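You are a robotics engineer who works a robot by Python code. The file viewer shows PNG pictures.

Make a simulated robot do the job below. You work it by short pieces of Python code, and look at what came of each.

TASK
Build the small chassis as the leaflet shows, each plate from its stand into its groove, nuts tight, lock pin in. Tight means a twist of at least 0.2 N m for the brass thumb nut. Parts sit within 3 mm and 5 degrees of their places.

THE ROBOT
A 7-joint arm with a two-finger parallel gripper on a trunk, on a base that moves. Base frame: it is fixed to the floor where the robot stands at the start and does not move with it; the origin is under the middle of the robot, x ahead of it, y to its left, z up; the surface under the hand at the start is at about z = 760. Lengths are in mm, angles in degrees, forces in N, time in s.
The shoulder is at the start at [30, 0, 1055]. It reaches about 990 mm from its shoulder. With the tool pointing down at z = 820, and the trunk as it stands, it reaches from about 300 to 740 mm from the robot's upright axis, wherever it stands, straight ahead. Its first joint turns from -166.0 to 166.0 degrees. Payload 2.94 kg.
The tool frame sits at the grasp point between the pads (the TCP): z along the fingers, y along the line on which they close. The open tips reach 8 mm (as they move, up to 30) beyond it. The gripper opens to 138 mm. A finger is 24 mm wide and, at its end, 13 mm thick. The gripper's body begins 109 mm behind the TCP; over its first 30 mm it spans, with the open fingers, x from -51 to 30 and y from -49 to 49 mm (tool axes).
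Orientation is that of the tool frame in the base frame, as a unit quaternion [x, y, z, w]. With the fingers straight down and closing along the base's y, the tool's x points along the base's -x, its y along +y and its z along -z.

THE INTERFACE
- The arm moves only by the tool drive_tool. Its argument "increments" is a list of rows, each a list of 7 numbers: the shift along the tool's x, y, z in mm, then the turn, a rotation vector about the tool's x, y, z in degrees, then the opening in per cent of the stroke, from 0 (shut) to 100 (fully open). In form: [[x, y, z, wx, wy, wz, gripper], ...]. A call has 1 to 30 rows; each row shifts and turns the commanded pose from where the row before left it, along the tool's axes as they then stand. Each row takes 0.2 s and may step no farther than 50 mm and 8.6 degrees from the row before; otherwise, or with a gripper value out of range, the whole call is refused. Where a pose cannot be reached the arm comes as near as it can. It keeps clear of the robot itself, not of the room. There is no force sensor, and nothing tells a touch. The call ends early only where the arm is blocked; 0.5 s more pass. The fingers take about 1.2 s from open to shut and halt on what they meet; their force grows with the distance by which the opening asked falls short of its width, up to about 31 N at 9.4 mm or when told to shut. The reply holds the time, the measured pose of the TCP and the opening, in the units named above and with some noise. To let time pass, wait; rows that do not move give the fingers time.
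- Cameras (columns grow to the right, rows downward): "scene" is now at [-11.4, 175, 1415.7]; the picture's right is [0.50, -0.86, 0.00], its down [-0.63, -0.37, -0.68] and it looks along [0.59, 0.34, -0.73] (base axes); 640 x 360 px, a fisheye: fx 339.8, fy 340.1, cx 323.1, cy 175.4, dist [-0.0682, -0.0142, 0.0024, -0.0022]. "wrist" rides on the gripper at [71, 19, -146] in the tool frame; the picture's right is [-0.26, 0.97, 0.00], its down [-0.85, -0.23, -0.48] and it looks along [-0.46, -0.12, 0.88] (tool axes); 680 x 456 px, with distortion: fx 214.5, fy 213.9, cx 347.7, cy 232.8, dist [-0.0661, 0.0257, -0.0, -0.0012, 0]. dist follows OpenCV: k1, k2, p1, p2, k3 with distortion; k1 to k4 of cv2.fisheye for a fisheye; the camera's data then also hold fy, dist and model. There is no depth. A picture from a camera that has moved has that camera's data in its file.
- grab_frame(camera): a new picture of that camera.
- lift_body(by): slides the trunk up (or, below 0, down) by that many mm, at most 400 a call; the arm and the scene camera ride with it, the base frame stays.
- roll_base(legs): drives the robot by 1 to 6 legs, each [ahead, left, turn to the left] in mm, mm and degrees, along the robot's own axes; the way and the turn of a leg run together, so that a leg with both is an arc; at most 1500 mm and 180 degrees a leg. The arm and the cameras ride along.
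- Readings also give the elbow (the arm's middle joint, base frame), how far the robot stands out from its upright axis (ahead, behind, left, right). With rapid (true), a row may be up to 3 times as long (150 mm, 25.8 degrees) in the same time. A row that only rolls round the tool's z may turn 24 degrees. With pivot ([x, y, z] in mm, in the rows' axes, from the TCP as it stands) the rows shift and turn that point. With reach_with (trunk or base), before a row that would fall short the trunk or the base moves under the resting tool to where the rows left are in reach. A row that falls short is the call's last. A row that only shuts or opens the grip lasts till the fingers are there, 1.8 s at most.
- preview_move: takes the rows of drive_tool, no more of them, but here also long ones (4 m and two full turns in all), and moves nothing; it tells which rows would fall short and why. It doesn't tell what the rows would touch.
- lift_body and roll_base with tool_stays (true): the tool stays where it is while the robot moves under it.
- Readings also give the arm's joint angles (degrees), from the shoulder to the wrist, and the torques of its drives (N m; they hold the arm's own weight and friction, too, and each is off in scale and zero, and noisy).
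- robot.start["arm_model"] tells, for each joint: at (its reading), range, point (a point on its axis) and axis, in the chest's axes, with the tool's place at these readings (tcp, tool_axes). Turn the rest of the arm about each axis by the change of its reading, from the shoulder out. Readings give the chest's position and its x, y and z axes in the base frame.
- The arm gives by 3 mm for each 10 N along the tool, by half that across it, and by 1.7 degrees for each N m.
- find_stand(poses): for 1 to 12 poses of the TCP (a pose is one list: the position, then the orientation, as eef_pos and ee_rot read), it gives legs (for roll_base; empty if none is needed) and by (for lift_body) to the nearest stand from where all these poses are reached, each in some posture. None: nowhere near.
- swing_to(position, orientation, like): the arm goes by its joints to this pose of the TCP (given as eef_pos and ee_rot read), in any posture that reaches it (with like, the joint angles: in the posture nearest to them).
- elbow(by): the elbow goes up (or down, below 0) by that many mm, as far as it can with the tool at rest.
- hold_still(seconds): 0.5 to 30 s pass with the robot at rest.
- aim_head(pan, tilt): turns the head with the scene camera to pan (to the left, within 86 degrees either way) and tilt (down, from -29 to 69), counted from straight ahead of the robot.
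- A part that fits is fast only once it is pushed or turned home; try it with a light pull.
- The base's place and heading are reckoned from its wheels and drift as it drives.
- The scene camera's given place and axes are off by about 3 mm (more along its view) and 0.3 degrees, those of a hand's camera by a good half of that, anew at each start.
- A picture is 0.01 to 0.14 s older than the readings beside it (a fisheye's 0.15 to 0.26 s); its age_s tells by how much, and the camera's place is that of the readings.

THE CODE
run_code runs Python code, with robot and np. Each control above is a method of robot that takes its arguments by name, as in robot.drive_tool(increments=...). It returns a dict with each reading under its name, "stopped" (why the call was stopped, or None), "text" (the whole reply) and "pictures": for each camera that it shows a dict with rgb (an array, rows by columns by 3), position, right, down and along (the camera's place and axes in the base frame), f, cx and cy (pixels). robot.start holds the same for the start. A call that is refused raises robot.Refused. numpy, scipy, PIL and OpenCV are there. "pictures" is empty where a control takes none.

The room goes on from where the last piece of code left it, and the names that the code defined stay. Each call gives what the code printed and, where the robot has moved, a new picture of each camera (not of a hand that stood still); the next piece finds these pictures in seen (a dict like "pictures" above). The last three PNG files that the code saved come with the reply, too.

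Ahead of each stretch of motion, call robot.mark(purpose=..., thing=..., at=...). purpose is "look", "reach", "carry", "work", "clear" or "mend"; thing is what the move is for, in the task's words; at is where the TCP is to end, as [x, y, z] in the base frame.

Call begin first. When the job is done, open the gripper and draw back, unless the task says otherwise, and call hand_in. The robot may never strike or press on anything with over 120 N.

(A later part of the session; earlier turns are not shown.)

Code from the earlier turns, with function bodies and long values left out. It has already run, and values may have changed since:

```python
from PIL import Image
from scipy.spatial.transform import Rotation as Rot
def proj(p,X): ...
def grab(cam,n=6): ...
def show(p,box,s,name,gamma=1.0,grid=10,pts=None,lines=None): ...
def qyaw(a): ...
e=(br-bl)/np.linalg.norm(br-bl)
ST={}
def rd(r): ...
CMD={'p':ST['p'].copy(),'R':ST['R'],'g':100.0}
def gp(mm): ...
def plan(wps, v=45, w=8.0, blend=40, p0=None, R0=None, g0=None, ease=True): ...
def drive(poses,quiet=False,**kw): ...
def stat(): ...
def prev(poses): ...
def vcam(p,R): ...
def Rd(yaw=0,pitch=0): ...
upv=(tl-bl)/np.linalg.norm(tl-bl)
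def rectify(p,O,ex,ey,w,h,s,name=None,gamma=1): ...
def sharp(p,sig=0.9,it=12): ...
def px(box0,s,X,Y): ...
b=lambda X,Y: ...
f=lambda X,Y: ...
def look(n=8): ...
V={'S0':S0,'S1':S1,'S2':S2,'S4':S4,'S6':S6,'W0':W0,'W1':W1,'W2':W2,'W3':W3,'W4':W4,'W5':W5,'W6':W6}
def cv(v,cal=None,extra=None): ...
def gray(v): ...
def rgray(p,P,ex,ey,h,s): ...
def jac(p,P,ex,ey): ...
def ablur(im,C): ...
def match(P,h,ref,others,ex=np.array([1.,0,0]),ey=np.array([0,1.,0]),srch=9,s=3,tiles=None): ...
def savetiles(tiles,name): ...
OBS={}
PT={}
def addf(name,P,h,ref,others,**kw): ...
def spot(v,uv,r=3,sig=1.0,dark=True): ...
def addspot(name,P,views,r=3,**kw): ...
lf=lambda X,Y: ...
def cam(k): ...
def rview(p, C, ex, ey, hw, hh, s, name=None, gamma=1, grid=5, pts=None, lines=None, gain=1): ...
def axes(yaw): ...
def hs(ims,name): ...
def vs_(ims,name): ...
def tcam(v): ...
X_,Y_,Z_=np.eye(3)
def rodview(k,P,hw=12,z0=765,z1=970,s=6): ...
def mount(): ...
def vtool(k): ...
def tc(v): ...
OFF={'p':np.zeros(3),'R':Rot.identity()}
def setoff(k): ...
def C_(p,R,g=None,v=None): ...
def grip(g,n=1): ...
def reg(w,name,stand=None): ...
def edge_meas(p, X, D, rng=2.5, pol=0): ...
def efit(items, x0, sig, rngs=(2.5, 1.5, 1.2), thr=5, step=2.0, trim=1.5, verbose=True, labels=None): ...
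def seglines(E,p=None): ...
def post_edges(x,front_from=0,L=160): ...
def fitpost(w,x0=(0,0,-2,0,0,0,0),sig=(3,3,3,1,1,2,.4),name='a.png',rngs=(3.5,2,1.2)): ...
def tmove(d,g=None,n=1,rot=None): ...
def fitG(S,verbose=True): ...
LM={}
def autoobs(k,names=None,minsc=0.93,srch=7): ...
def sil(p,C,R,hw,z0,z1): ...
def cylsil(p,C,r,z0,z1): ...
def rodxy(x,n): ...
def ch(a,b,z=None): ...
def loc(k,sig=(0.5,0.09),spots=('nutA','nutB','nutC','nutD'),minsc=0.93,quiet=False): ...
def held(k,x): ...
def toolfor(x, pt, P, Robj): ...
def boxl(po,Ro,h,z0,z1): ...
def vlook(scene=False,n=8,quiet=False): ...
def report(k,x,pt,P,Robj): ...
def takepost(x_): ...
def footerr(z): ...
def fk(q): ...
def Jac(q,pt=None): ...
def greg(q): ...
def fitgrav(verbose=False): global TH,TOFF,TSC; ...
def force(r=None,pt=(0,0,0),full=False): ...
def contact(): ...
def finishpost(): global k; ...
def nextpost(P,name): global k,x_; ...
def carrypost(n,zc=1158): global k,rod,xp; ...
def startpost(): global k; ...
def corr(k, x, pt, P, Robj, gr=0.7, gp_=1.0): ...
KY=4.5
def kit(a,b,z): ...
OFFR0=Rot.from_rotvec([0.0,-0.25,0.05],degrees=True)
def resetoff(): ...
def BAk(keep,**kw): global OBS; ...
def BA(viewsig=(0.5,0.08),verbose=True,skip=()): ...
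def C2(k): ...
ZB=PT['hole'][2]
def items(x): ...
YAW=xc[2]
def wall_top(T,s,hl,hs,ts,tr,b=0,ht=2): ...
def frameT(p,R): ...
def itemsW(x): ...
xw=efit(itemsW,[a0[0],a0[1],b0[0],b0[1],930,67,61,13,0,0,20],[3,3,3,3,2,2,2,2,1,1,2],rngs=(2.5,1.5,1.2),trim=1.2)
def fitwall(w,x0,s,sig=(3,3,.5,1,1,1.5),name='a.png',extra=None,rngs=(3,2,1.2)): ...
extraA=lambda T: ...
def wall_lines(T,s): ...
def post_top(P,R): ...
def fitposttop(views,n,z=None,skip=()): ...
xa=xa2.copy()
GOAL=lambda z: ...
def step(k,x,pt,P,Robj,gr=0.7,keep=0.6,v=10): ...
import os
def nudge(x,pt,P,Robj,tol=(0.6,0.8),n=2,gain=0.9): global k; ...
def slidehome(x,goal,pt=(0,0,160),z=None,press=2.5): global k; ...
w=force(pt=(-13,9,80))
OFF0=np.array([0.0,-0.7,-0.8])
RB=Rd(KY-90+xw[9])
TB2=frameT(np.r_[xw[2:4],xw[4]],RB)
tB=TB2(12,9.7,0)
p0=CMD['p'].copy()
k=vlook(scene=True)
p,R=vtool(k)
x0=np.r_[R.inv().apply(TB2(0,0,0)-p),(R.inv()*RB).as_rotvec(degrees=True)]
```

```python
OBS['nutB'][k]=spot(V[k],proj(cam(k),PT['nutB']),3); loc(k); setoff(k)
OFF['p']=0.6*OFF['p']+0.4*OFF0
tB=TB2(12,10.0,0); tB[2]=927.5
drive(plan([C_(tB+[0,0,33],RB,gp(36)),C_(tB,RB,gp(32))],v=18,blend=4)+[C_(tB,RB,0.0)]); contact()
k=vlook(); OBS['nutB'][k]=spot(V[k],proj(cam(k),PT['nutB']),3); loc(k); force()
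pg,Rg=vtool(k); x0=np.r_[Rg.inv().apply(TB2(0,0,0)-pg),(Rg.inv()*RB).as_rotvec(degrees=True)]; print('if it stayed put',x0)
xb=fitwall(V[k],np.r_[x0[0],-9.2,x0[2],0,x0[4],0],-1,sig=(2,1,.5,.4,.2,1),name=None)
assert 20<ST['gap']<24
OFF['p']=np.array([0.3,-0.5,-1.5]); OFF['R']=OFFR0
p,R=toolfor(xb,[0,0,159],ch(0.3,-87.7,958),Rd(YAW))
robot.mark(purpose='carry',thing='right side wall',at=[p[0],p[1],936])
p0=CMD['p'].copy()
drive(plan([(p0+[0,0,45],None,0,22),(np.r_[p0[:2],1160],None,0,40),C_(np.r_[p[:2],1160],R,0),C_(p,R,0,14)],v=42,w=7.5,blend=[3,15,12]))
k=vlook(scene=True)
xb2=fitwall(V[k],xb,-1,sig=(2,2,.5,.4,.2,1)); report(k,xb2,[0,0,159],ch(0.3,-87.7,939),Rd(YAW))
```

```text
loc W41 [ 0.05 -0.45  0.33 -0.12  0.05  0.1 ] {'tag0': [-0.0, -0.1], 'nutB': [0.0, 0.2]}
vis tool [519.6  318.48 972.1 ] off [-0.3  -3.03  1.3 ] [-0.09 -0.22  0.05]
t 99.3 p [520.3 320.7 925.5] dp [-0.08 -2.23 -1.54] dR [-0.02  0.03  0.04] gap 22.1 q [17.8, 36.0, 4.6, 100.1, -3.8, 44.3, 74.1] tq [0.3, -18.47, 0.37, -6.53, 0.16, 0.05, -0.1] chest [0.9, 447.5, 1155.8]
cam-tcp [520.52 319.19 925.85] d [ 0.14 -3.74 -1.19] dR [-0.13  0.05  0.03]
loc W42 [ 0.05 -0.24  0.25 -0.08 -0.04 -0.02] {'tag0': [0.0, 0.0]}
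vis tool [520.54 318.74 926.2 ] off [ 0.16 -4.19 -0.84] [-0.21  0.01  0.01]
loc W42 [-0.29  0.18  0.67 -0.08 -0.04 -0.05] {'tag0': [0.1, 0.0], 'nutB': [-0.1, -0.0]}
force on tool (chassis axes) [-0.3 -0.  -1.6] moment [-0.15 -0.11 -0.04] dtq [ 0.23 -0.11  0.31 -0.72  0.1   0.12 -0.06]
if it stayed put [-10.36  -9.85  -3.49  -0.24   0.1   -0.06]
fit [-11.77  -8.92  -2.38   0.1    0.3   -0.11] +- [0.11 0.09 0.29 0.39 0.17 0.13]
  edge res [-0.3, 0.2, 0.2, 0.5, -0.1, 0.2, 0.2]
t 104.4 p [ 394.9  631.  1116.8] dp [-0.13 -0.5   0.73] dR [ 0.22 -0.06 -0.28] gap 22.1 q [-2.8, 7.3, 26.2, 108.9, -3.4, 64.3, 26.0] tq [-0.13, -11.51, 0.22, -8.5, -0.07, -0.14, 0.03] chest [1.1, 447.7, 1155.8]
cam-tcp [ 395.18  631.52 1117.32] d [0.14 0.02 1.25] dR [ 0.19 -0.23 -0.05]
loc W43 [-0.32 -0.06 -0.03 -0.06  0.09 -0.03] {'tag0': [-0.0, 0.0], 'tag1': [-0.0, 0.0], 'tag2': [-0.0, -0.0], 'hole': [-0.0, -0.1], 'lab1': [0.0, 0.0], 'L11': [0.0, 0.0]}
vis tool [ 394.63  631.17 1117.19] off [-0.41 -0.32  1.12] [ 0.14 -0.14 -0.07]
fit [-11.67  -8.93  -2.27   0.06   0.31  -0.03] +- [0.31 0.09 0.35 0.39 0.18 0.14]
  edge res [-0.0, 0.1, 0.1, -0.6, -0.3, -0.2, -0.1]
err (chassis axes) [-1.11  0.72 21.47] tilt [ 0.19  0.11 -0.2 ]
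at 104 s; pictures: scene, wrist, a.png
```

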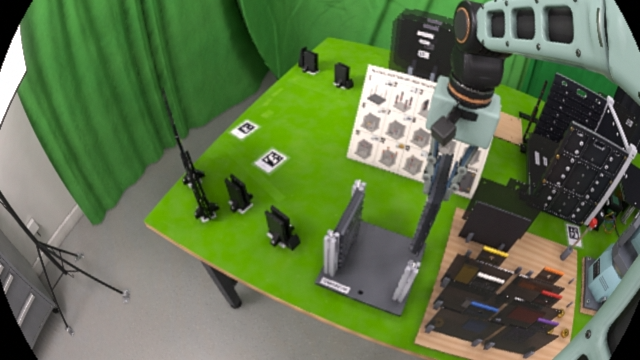

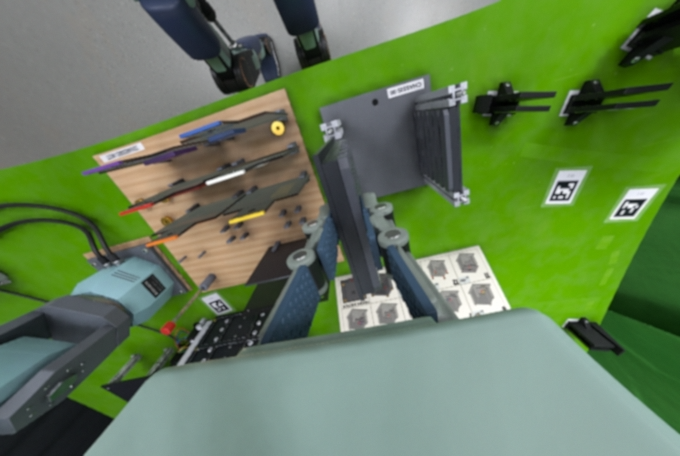

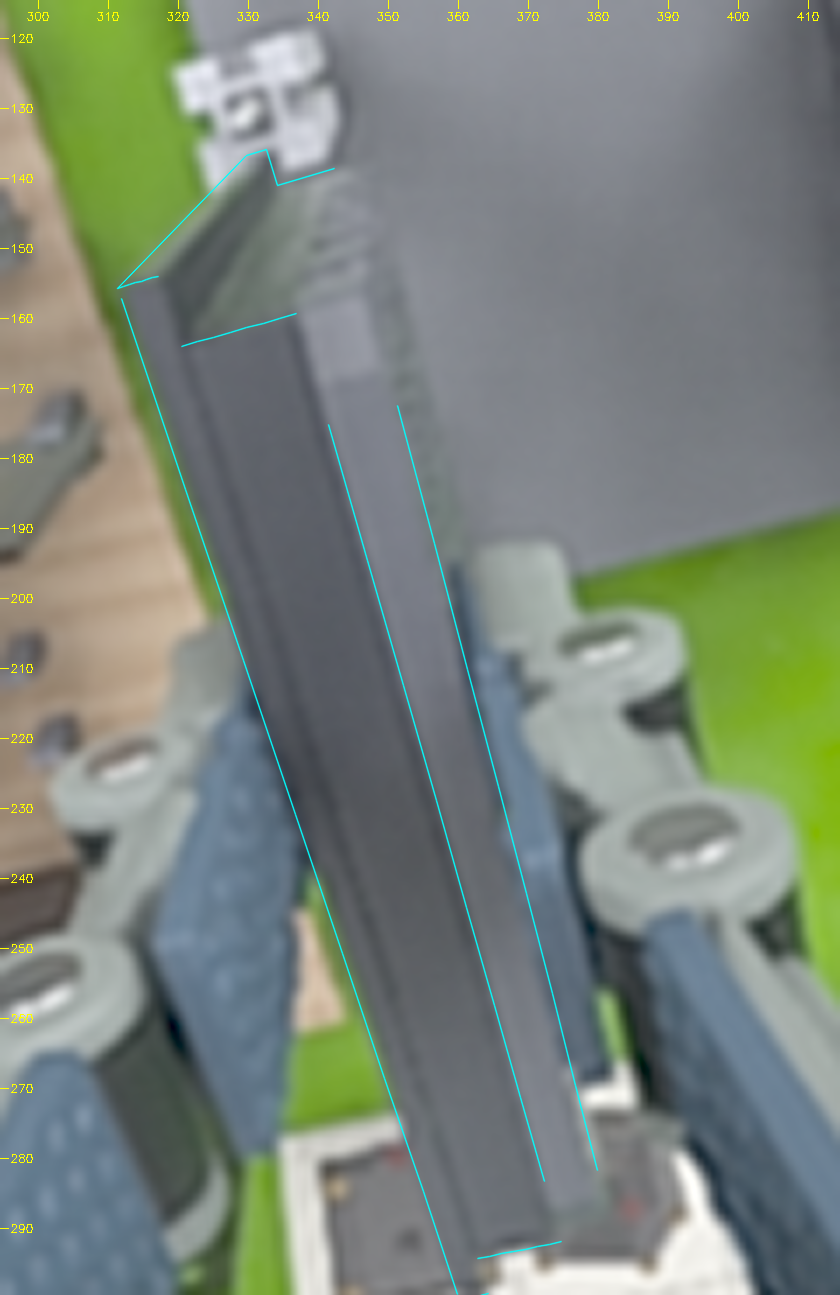

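```python
extraB=lambda T:[(T(67.5,-2,10),T(67.5,-2,155)),(T(60.9,3,159),T(60.9,13,159))]
xb=fitwall(V[k],xb2,-1,sig=(2,2,.5,.6,.3,1),extra=extraB,name=None); GOALB=lambda z:ch(0.25,-87.65,z); PB=[0,0,159]
report(k,xb,PB,GOALB(939),Rd(YAW))
OFF0=OFF['p'].copy()
step(k,xb,PB,GOALB(942.5),Rd(YAW),gr=0.0,v=8)
k=vlook(quiet=True); d,t=report(k,xb,PB,GOALB(939),Rd(YAW))
po,Ro=held(k,xb); L=wall_lines(frameT(po,Ro),-1)+post_top(ch(-74.5,-87.7,938.9),Rd(YAW)); ws=sharp(V[k],.9,12); c=cam(k)
show(ws,(305,108,360,170),12,'a.png',0.8,10); show(ws,(305,108,360,170),12,'b.png',0.8,10,lines=[proj(c,l) for l in L])
hs([np.array(Image.open('a.png')),np.array(Image.open('b.png'))],'b.png'); os.remove('a.png')
```

```text
fit [-11.51  -8.94  -2.05  -1.     0.03  -0.05] +- [0.26 0.08 0.26 0.32 0.16 0.13]
  edge res [0.0, 0.0, 0.1, -0.2, -0.6, -0.1, -0.1, 0.0, -0.0]
err (chassis axes) [-0.43  3.59 21.28] tilt [ 1.25 -0.17 -0.19]
t 105.5 p [ 395.7  626.7 1098.8] dp [-0.03 -1.25  0.51] dR [ 0.22 -0.06 -0.28] gap 22.1 q [-2.5, 8.2, 25.8, 110.8, -3.8, 61.7, 25.6] tq [-0.32, -11.9, 0.41, -8.83, -0.09, -0.04, 0.01] chest [1.1, 447.7, 1155.8]
cam-tcp [ 397.55  625.7  1100.58] d [ 1.82 -2.25  2.29] dR [ 0.14 -0.11 -0.11]
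vis tool [ 396.71  625.61 1101.  ] off [ 0.97 -2.34  2.71] [ 0.15 -0.03 -0.12]
err (chassis axes) [ 0.93 -2.06  5.07] tilt [ 1.27 -0.07 -0.24]
at 106 s; pictures: scene, wrist, b.png
```

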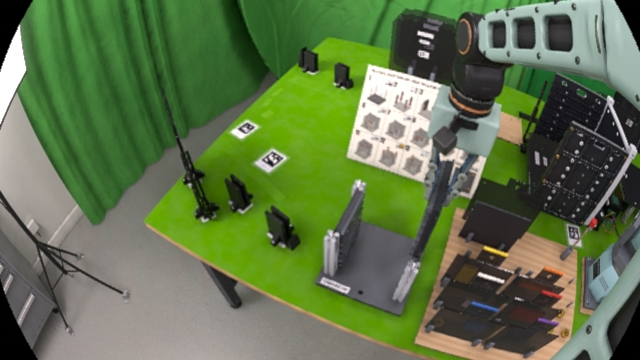

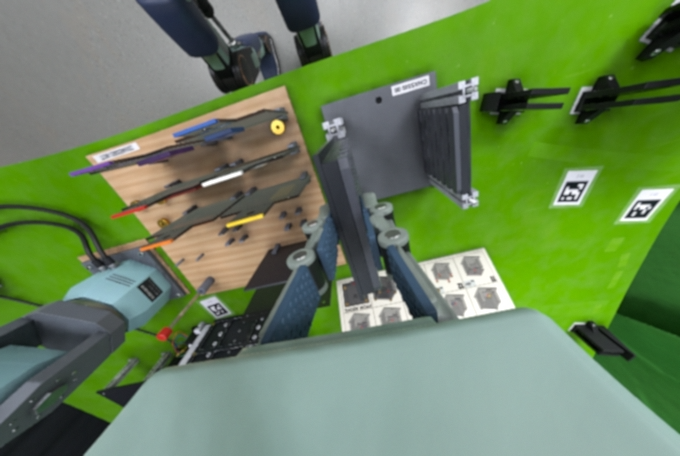

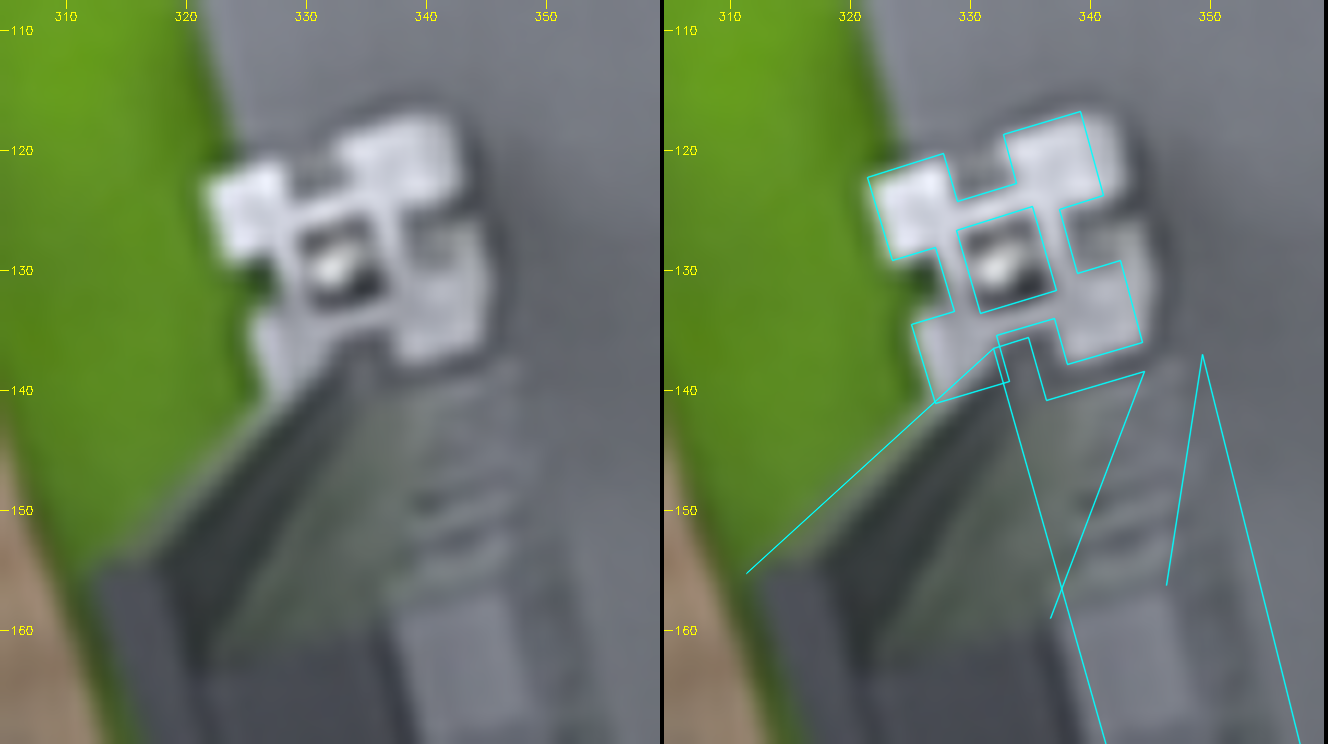

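```python
extraB=lambda T:[(T(67.5,2,10),T(67.5,2,150)),(T(67.5,-2,3),T(67.5,-2,60)),(T(60.9,3,159),T(60.9,13,159))]
xs=[fitwall(V[kk],np.r_[xb[:3],0,0.1,0],-1,sig=(2,2,.5,.6,.3,1),extra=extraB,name=None,rngs=(1.5,1.2)) for kk in ['W43','W44']]; xb=np.mean(xs,0)
d,t=report(k,xb,PB,GOALB(939),Rd(YAW))
sk=reg(grab('scene',8),'S44')['name']; loc(sk,quiet=True)
po,Ro=held(k,xb); L=wall_lines(frameT(po,Ro),-1)+post_top(ch(-74.5,-87.7,938.9),Rd(YAW))
show(ws,(305,108,360,170),12,'a.png',0.8,10,lines=[proj(c,l) for l in L])
ss=sharp(V[sk],.8,8); show(ss,(385,170,455,285),8,'b.png',0.6,10); show(ss,(385,170,455,285),8,'c.png',0.6,10,lines=[proj(cam(sk),l) for l in L])
hs([np.array(Image.open('b.png')),np.array(Image.open('c.png'))],'b.png'); os.remove('c.png')
```

```text
fit [-11.85  -8.96  -2.03   0.58   0.22  -0.03] +- [0.18 0.09 0.27 0.32 0.19 0.13]
  edge res [-0.0, 0.1, 0.1, -0.8, -0.1, -0.2, -0.1, 0.0, 0.2, -0.5]
fit [-11.84  -8.99  -1.96  -0.06   0.09  -0.06] +- [0.17 0.09 0.25 0.31 0.18 0.14]
  edge res [0.1, 0.0, 0.0, -0.9, -0.2, 0.0, 0.0, -0.0, 0.3, -0.1]
err (chassis axes) [ 0.9  -5.59  4.97] tilt [ 0.01  0.06 -0.24]
at 106 s; pictures: a.png, b.png
```

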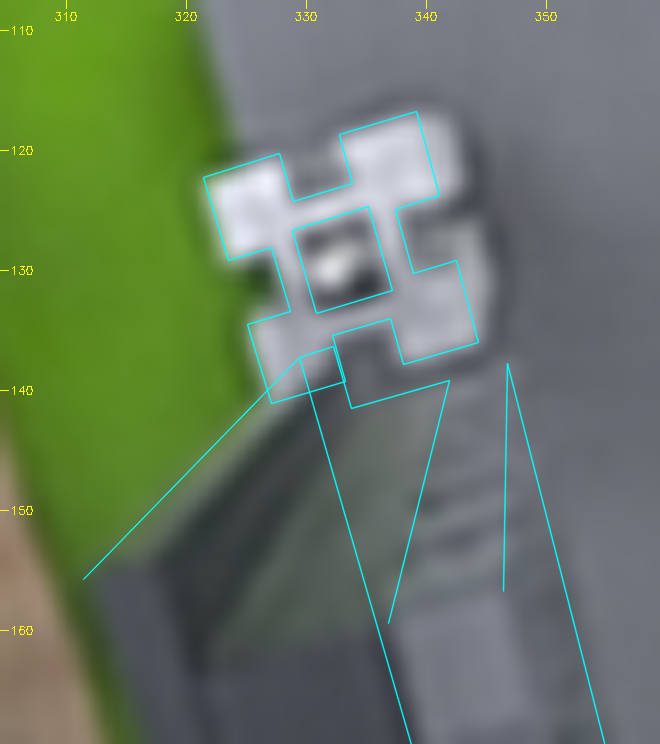

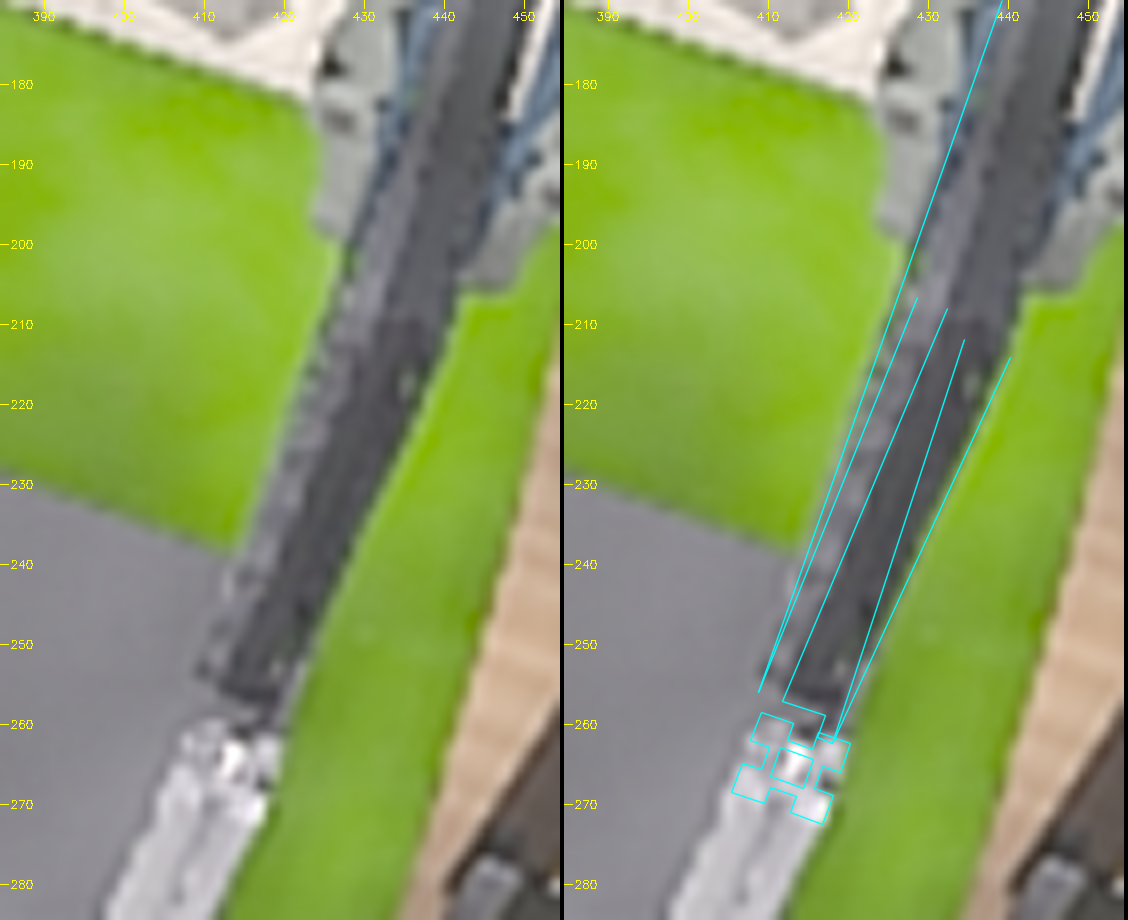

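```python
xb[3]=0.12; d,t=report(k,xb,PB,GOALB(939),Rd(YAW))
drive(plan([(CMD['p']+[-0.9,3.7,-1.5],None,None)],v=3,ease=False)); k=vlook(quiet=True); d,t=report(k,xb,PB,GOALB(939),Rd(YAW))
def peek(x,s,post,box):
    po,Ro=held(k,x); L=wall_lines(frameT(po,Ro),s)+post_top(post,Rd(YAW)); ws=sharp(V[k],.9,12); c=cam(k)
    show(ws,box,12,'a.png',0.8,10); show(ws,box,12,'b.png',0.8,10,lines=[proj(c,l) for l in L])
    hs([np.array(Image.open('a.png')),np.array(Image.open('b.png'))],'b.png'); os.remove('a.png')
peek(xb,-1,ch(-74.5,-87.7,938.9),(305,108,360,170))
```

```text
err (chassis axes) [ 0.9  -5.2   4.97] tilt [ 0.15  0.06 -0.24]
t 106.2 p [ 396.4  630.  1097.3] dp [ 1.57 -1.65  0.51] dR [ 0.11 -0.06 -0.28] gap 22.1 q [-3.0, 8.6, 26.0, 110.8, -4.1, 61.3, 26.4] tq [-0.47, -11.91, 0.6, -8.48, -0.01, -0.1, -0.01] chest [1.1, 447.7, 1155.8]
cam-tcp [ 395.51  631.34 1096.05] d [ 0.67 -0.31 -0.74] dR [ 0.17 -0.17 -0.14]
vis tool [ 395.09  630.18 1097.35] off [ 0.25 -1.47  0.56] [ 0.13 -0.26 -0.09]
err (chassis axes) [ 0.25 -0.64  1.38] tilt [ 0.11 -0.16 -0.21]
at 106 s; pictures: scene, wrist, b.png
```

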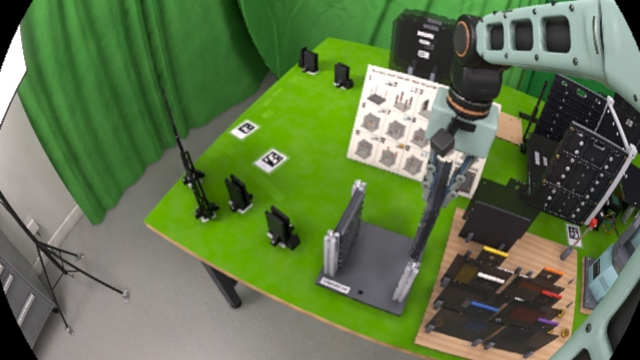

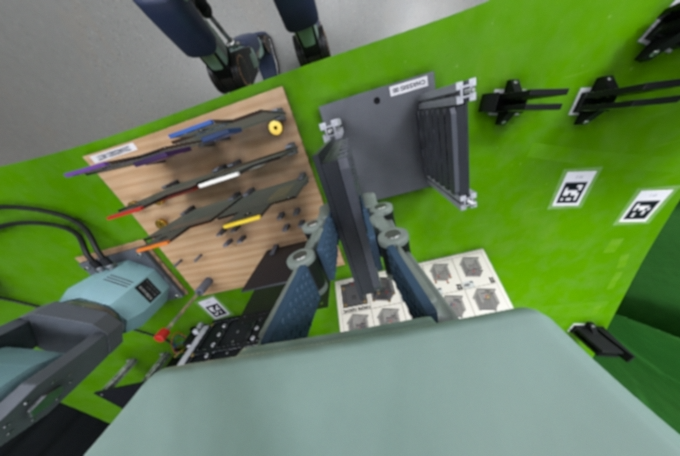

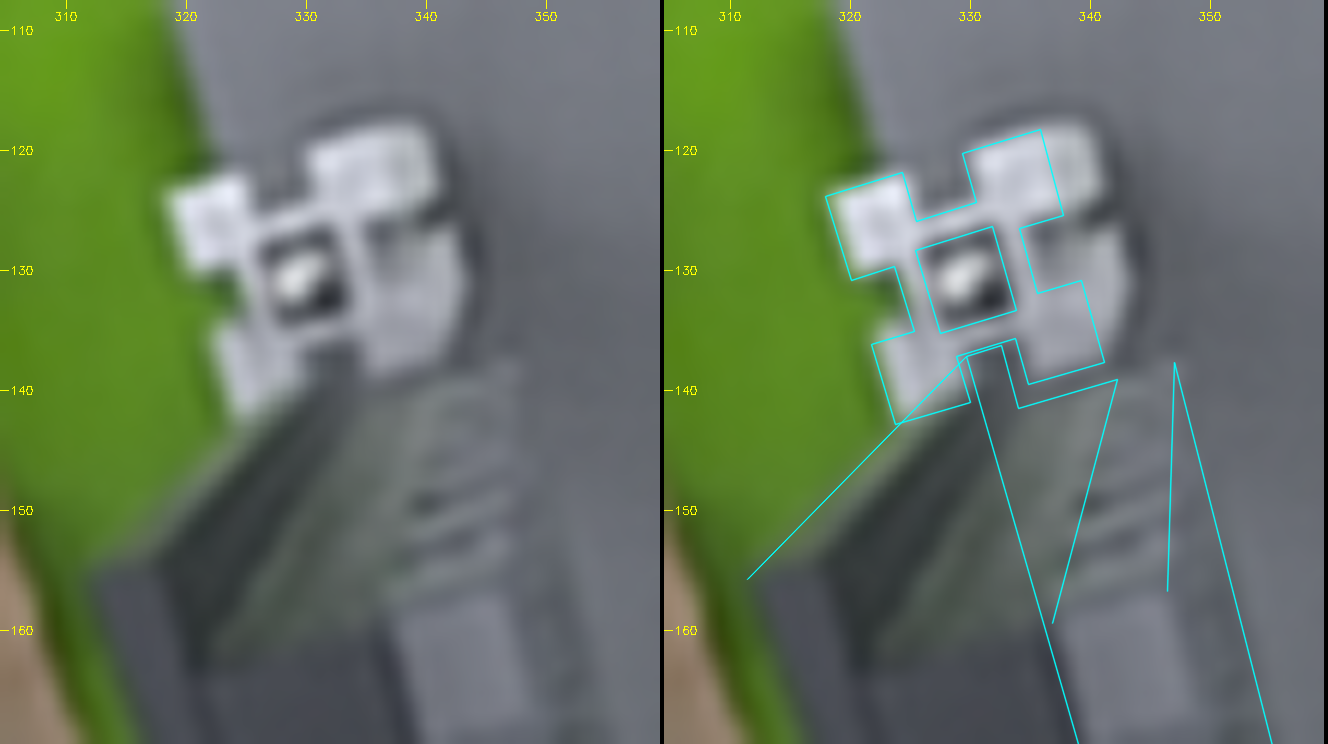

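```python
p1=CMD['p']+[0,0.3,0]
drive([(p1+[0,0,-2.5],CMD['R'],0.),(p1+[0,0,-5.5],CMD['R'],0.)]); contact(); k=vlook(quiet=True); d,t=report(k,xb,PB,GOALB(939),Rd(YAW)); w=force(pt=(-12,-9,160))
if w[2]<-1.5 and d[2]<-2.5:
    drive(plan([(CMD['p']+[0,0,-45],None,None)],v=12)); contact(); w=force(pt=(-12,-9,100))
    if w[2]<3: d,t=slidehome(xb,GOALB,pt=PB,press=4.5)
```

```text
t 107.1 p [ 395.5  629.7 1089.4] dp [ 0.67 -2.25 -1.89] dR [ 0.22 -0.06 -0.28] gap 22.1 q [-3.2, 9.1, 26.0, 111.5, -4.3, 60.2, 26.8] tq [-0.18, -12.06, 0.18, -8.73, -0.07, 0.02, 0.01] chest [1.0, 447.7, 1155.8]
cam-tcp [ 395.35  629.78 1091.08] d [ 0.51 -2.17 -0.21] dR [ 0.1  -0.19 -0.13]
vis tool [ 395.08  630.71 1091.19] off [ 0.24 -1.24 -0.1 ] [ 0.15 -0.15 -0.1 ]
err (chassis axes) [ 0.   -0.01 -4.81] tilt [ 0.14 -0.06 -0.22]
force on tool (chassis axes) [-0.2  0.2 -4.5] moment [ 0.02 -0.08  0.05] dtq [-0.25 -1.05 -0.3  -1.66 -0.1   0.03  0.05]
t 108.6 p [ 395.6  629.9 1047.1] dp [ 0.77 -2.05  0.81] dR [-0.12 -0.07  0.07] gap 22.1 q [-1.4, 13.2, 29.0, 115.0, -8.0, 53.6, 30.0] tq [0.23, -12.44, 1.18, -7.85, 0.47, -0.38, -0.01] chest [1.1, 447.6, 1155.6]
force on tool (chassis axes) [-0.4 -1.2 -2.5] moment [-0.17 -0.1   0.08] dtq [ 0.16 -0.82  0.36 -1.3   0.45 -0.37  0.03]
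cam-tcp [ 396.01  631.56 1047.6 ] d [ 1.18 -0.4   1.31] dR [-0.11 -0.16 -0.03]
vis tool [ 395.83  631.38 1047.07] off [ 1.   -0.57  0.78] [-0.16 -0.1   0.04]
err (chassis axes) [  0.62  -0.2  111.2 ] tilt [-0.16  0.01 -0.08]
t 110.5 p [396.2 632.7 934.9] dp [1.68 0.67 4.31] dR [-0.12 -0.07 -0.05] gap 22.1 q [-6.9, 25.7, 23.6, 120.4, -16.8, 37.0, 37.5] tq [-0.45, -12.35, 0.8, -4.91, 0.01, -0.79, 0.09] chest [0.8, 447.9, 1154.5]
force on tool (chassis axes) [-2.1 -1.2  6.1] moment [0.09 0.03 0.13] dtq [-0.52  1.77 -0.39 -0.04 -0.02 -0.77  0.13]
cam-tcp [397.18 632.53 935.28] d [2.66 0.5  4.69] dR [-0.07 -0.23 -0.06]
vis tool [396.42 631.79 934.95] off [ 1.9  -0.24  4.36] [-0.15 -0.13  0.03]
err (chassis axes) [ 1.3   0.17 -0.92] tilt [-0.16 -0.01 -0.1 ]
at 111 s; pictures: scene, wrist
```

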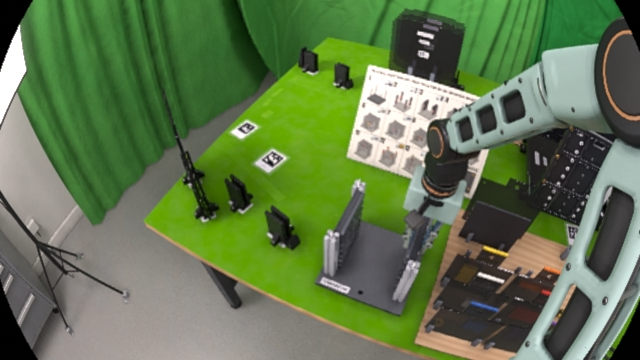

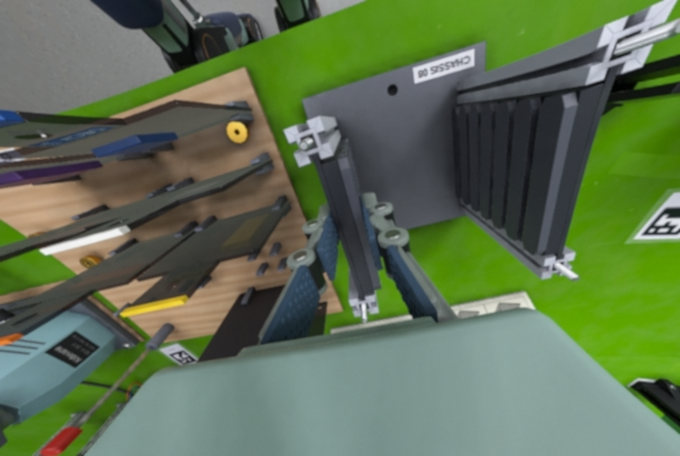

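```python
cx_,cy_,cz_=axes(YAW); KWALL=k
ws=sharp(cam(k),.9,12)
a_=rview(ws,ch(0,88.3-20,860),cx_,cz_,90,90,6,None,0.4,5)
b_=rview(ws,ch(-61,70,860),-cy_,cz_,25,90,6,None,0.4,5)
hs([a_,b_],'a.png')
show(sharp(V[k],.9,12),(440,60,620,290),6,'b.png',0.45,10)
# back wall: top edge centre, half length, height
cw={kk:C2(kk) for kk in ['W5','W15','W31','W32','W41','W20']}
def itemsK(x):
    T=frameT(np.r_[x[:3]],Rd(KY+90+x[3])*Rot.from_euler('x',x[5],degrees=True)); hl=x[4]; H=x[2]-770.5; E=[]
    L={'tf':(T(-hl+3,2,0),T(hl-3,2,0)),'tb':(T(-hl+3,-2,0),T(hl-3,-2,0)),'rf':(T(hl,2,3),T(hl,2,H-3)),'lf':(T(-hl,2,3),T(-hl,2,H-3)),'rb':(T(hl,-2,3),T(hl,-2,H-3)),'lb':(T(-hl,-2,3),T(-hl,-2,H-3))}
    for kk,ns in {'W5':['tf','rf','lf'],'W15':['rb'],'W31':['rf'],'W32':['rf','tb'],'W41':['lf']}.items(): E+=[(cw[kk],)+L[n] for n in ns]
    return E
b0=kit(61,51,930)+[1.6,-1.4,0]
xk=efit(itemsK,[b0[0],b0[1],930,0,80.5,0],[3,3,2,1,2,1],rngs=(2.5,1.5,1.2))
show(sharp(V['W5'],.9,8),(300,130,460,250),7,'c.png',0.6,10,lines=seglines(itemsK(xk),cw['W5']))
```

```text
fit [578.83 455.39 928.46  -1.84  82.38   1.28] +- [0.26 0.27 0.54 0.14 0.27 0.18]
  edge res [-0.0, -0.0, -0.0, -0.1, 0.0, 0.0, -0.4, None]
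at 111 s; pictures: a.png, b.png, c.png
```

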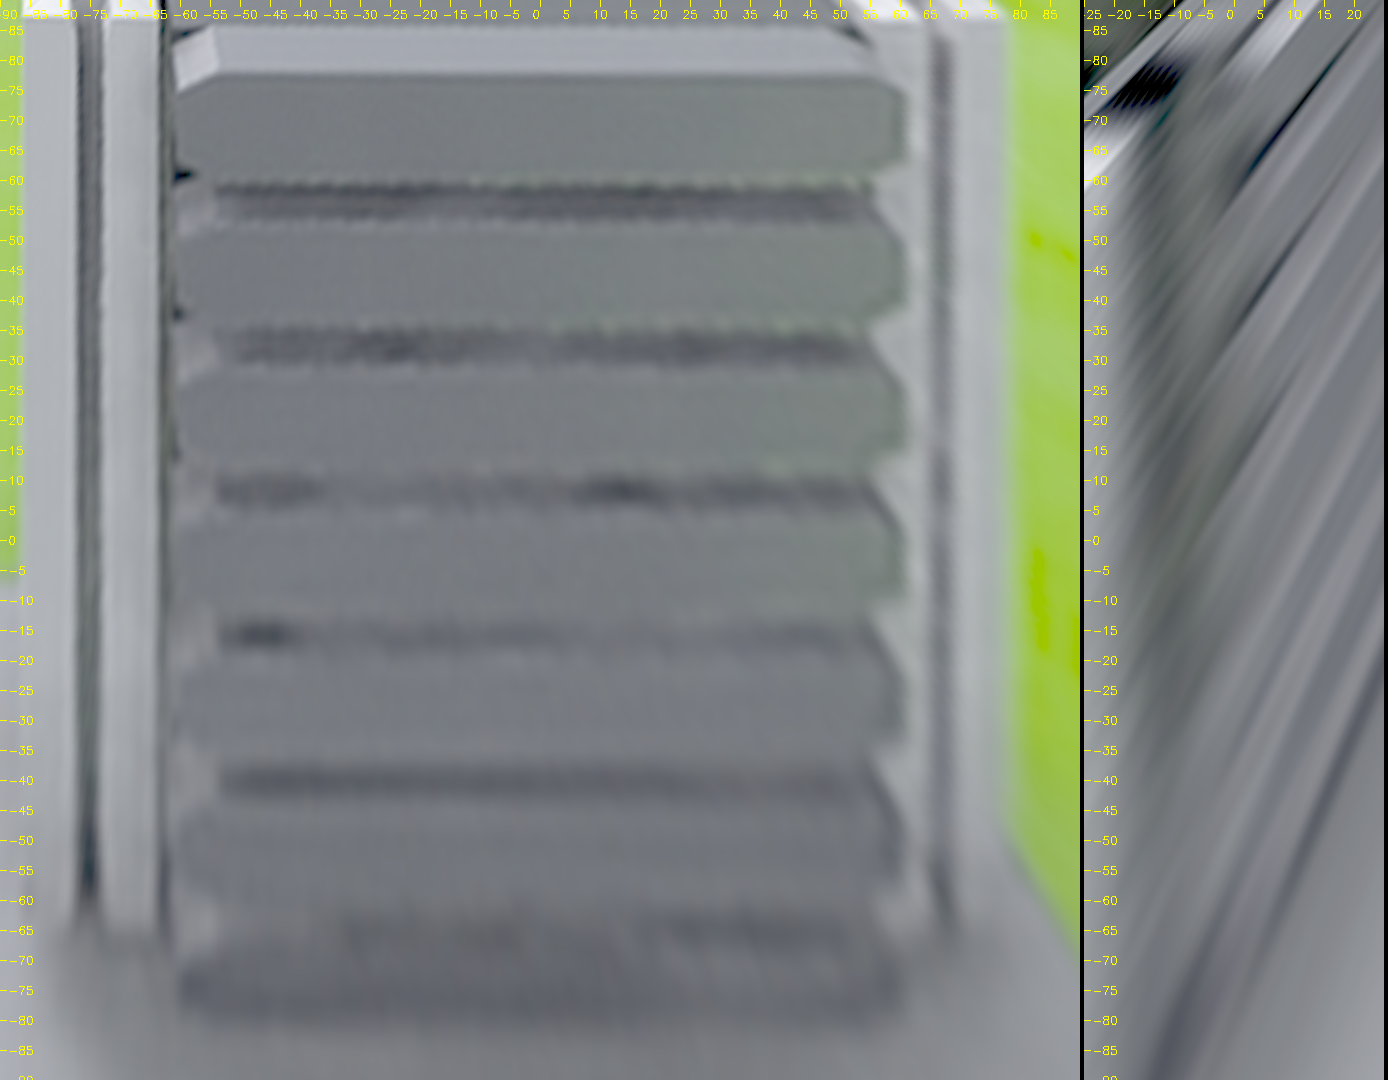

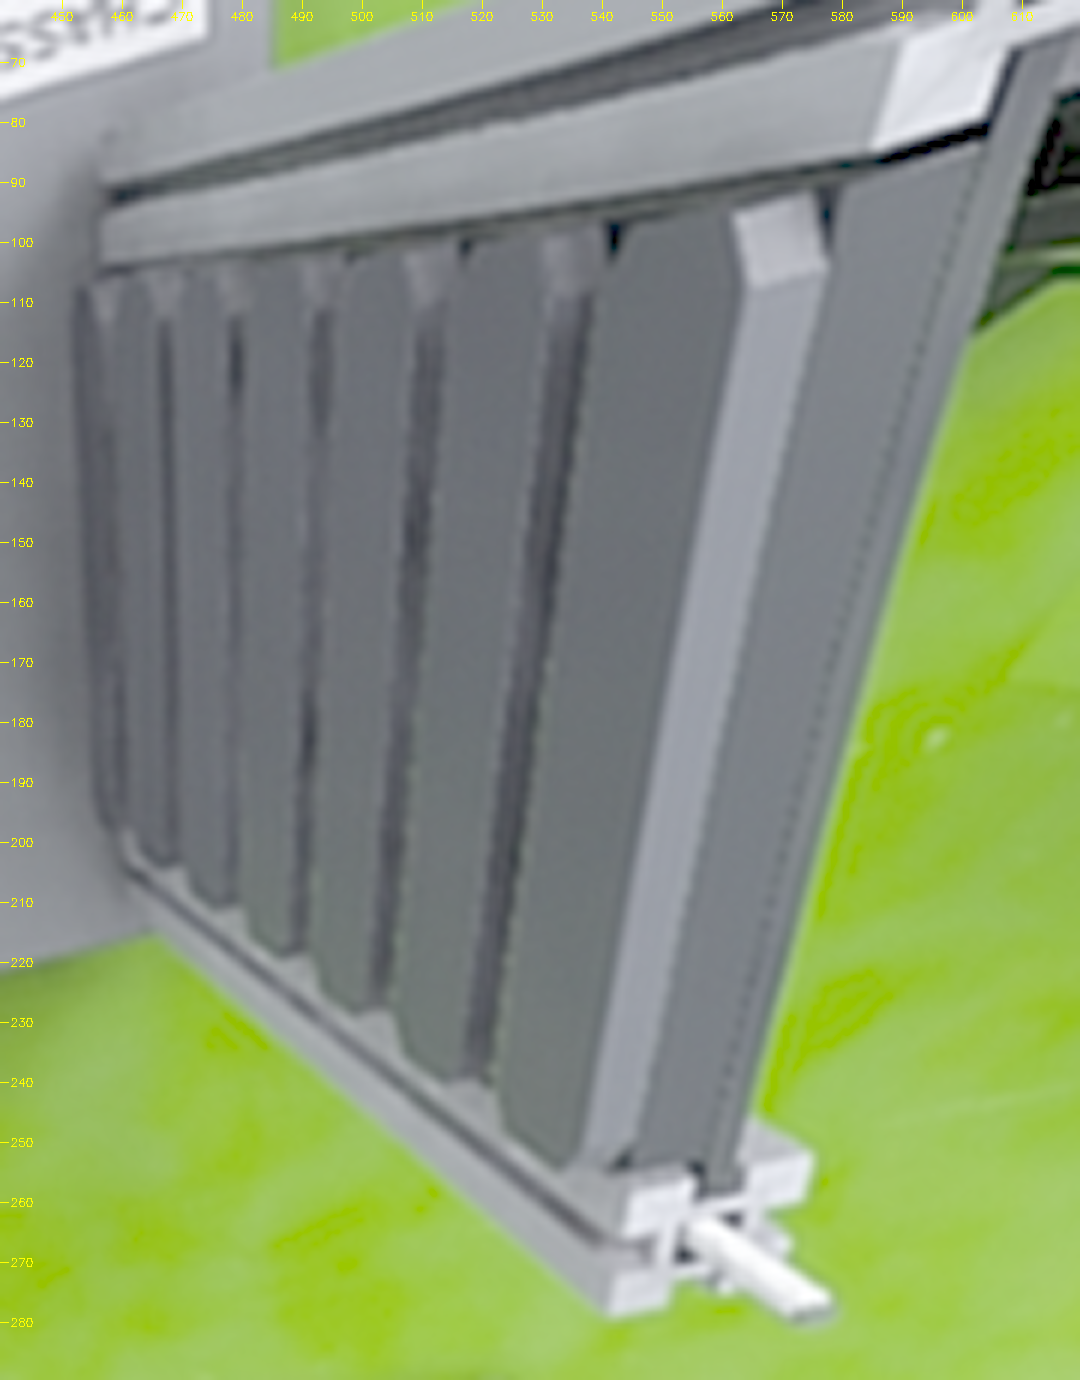

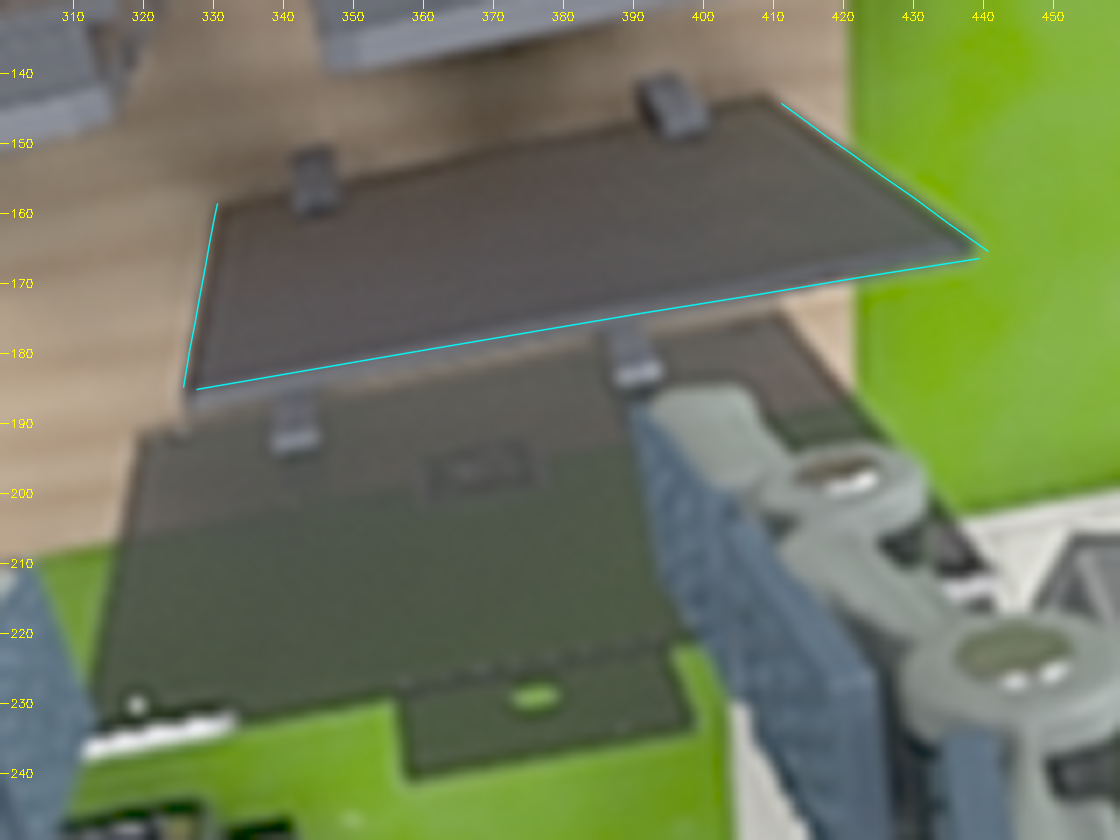

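```python
robot.mark(purpose='clear',thing='right side wall',at=[CMD['p'][0],CMD['p'][1],1020])
drive([(CMD['p']+[0,0,3],CMD['R'],gp(28)),(CMD['p']+[0,0,5],CMD['R'],gp(38))],quiet=True); contact()
OFF0=np.array([0.3,-1.5,0.]); resetoff()
RK=Rd(KY-90); K0=np.array([521.6,398.6,0.])
tK=kit(61,50.5+24,927)
robot.mark(purpose='reach',thing='back wall',at=tK.tolist())
p0=CMD['p'].copy()
drive(plan([(p0+[0,0,92],None,gp(38),35),C_(tK+[-20,15,97],RK,gp(26)),C_(tK+[0,0,45],RK,gp(24),20)],v=45,blend=[25,15]))
k=vlook(scene=True)
p,R=vtool(k)
rview(sharp(tc(V[k]),.9,10),[-24,0,p[2]-929.5],-X_,-Y_,95,20,8,'a.png',0.6,10);
show(sharp(V[k],.9,8),(290,110,410,330),5,'b.png',0.6,10)
```

```text
t 115.4 p [577.3 477.5 971.4] dp [ 1.03 -1.66 -0.6 ] dR [-0.17 -0.09 -0.15] gap 24.3 q [-0.6, 37.0, 4.1, 89.0, -3.2, 54.3, 91.3] tq [0.3, -19.15, -0.06, -6.72, -0.02, -0.05, -0.08] chest [1.1, 448.1, 1154.0]
cam-tcp [576.15 476.07 973.39] d [-0.12 -3.09  1.39] dR [-0.25 -0.12 -0.25]
loc W49 [-0.55  0.35 -0.26  0.06  0.12  0.04] {'L15': [-0.0, -0.0]}
vis tool [575.23 476.55 973.09] off [-1.04 -2.61  1.09] [-0.19  0.01 -0.21]
at 115 s; pictures: scene, wrist, a.png, b.png
```

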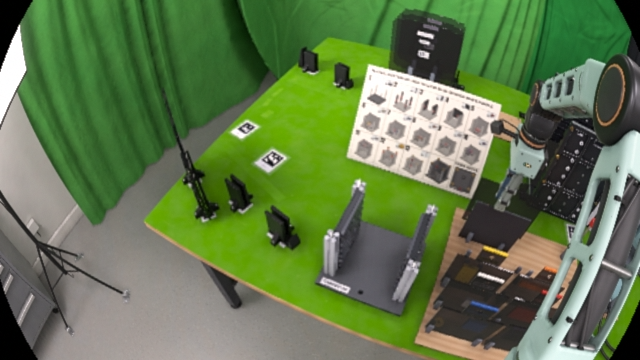

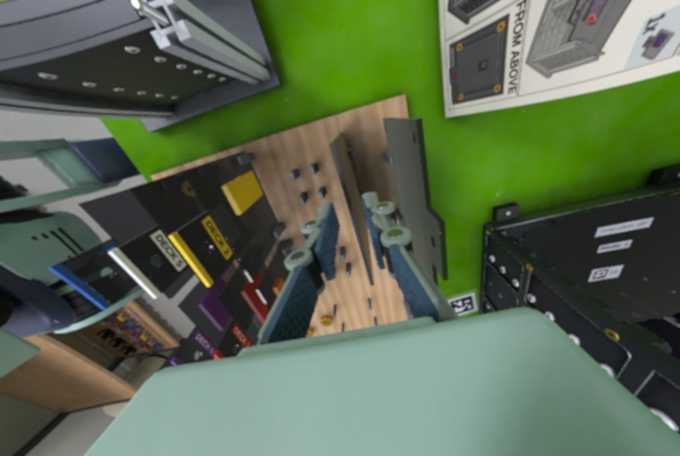

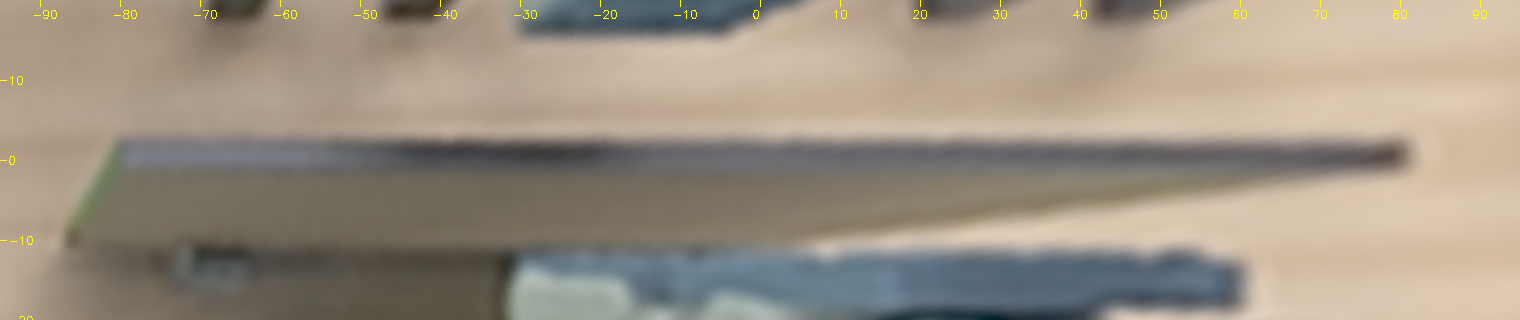

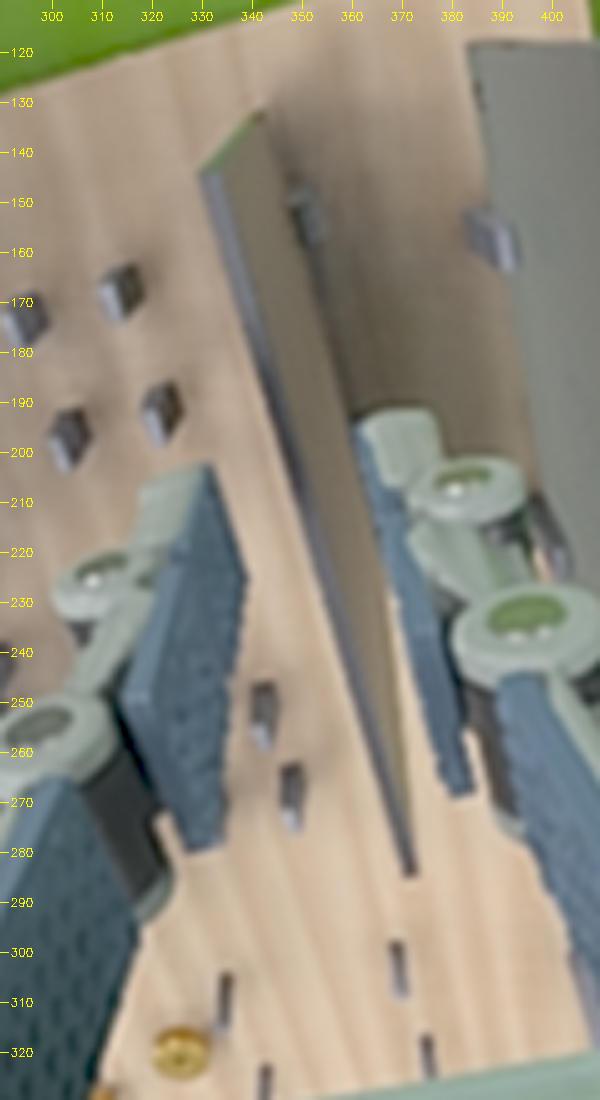

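```python
HK=159
def back_edges(T,hl=80.5,ht=2,bottom=True):
    E=[(T(-hl+3,-ht,0),T(hl-3,-ht,0)),(T(-hl+3,ht,0),T(hl-3,ht,0)),(T(-hl,ht,0),T(-hl,-ht,0)),(T(hl,ht,0),T(hl,-ht,0)),(T(hl,ht,5),T(hl,ht,HK-3)),(T(hl,-ht,5),T(hl,-ht,HK-3)),(T(-hl,ht,15),T(-hl,ht,70))]
    if bottom: E+=[(T(hl-3,ht,HK),T(hl-22,ht,HK))]
    return E
def fitback(w,x0,sig=(2,2,.5,1,.3,1),name='a.png',sel=None,rngs=(2,1.5,1.2),box=(310,115,400,320)):
    p=tc(w); p['cache']=w.setdefault('cache',{})
    def it(x):
        E=back_edges(frameT(x[:3],Rot.from_rotvec(x[3:6],degrees=True))); return [(p,)+E[i] for i in (sel or range(len(E)))]
    x=efit(it,x0,sig,rngs=rngs,trim=1.0)
    if name: show(sharp(w,.9,8),box,6,name,0.6,10,lines=seglines(it(x)))
    return x
p,R=vtool(k); x0=np.r_[-24,-0.8,p[2]-929.5,(R.inv()*RK).as_rotvec(degrees=True)]
xk=fitback(V[k],x0)
po,Ro=held(k,xk); print(po,(Ro*RK.inv()).as_rotvec(degrees=True),'foot',po+Ro.apply([0,0,HK])-po)
```

```text
fit [-22.99  -0.52  43.46  -0.82   0.04  -0.22] +- [0.22 0.1  0.48 0.2  0.19 0.09]
  edge res [-0.1, 0.0, 0.9, 0.2, 0.4, -1.2, 0.1, 0.5]
[576.21 453.44 929.7 ] [-0.09 -0.56 -0.04] foot [   1.55   -0.24 -158.99]
at 115 s; pictures: a.png
```

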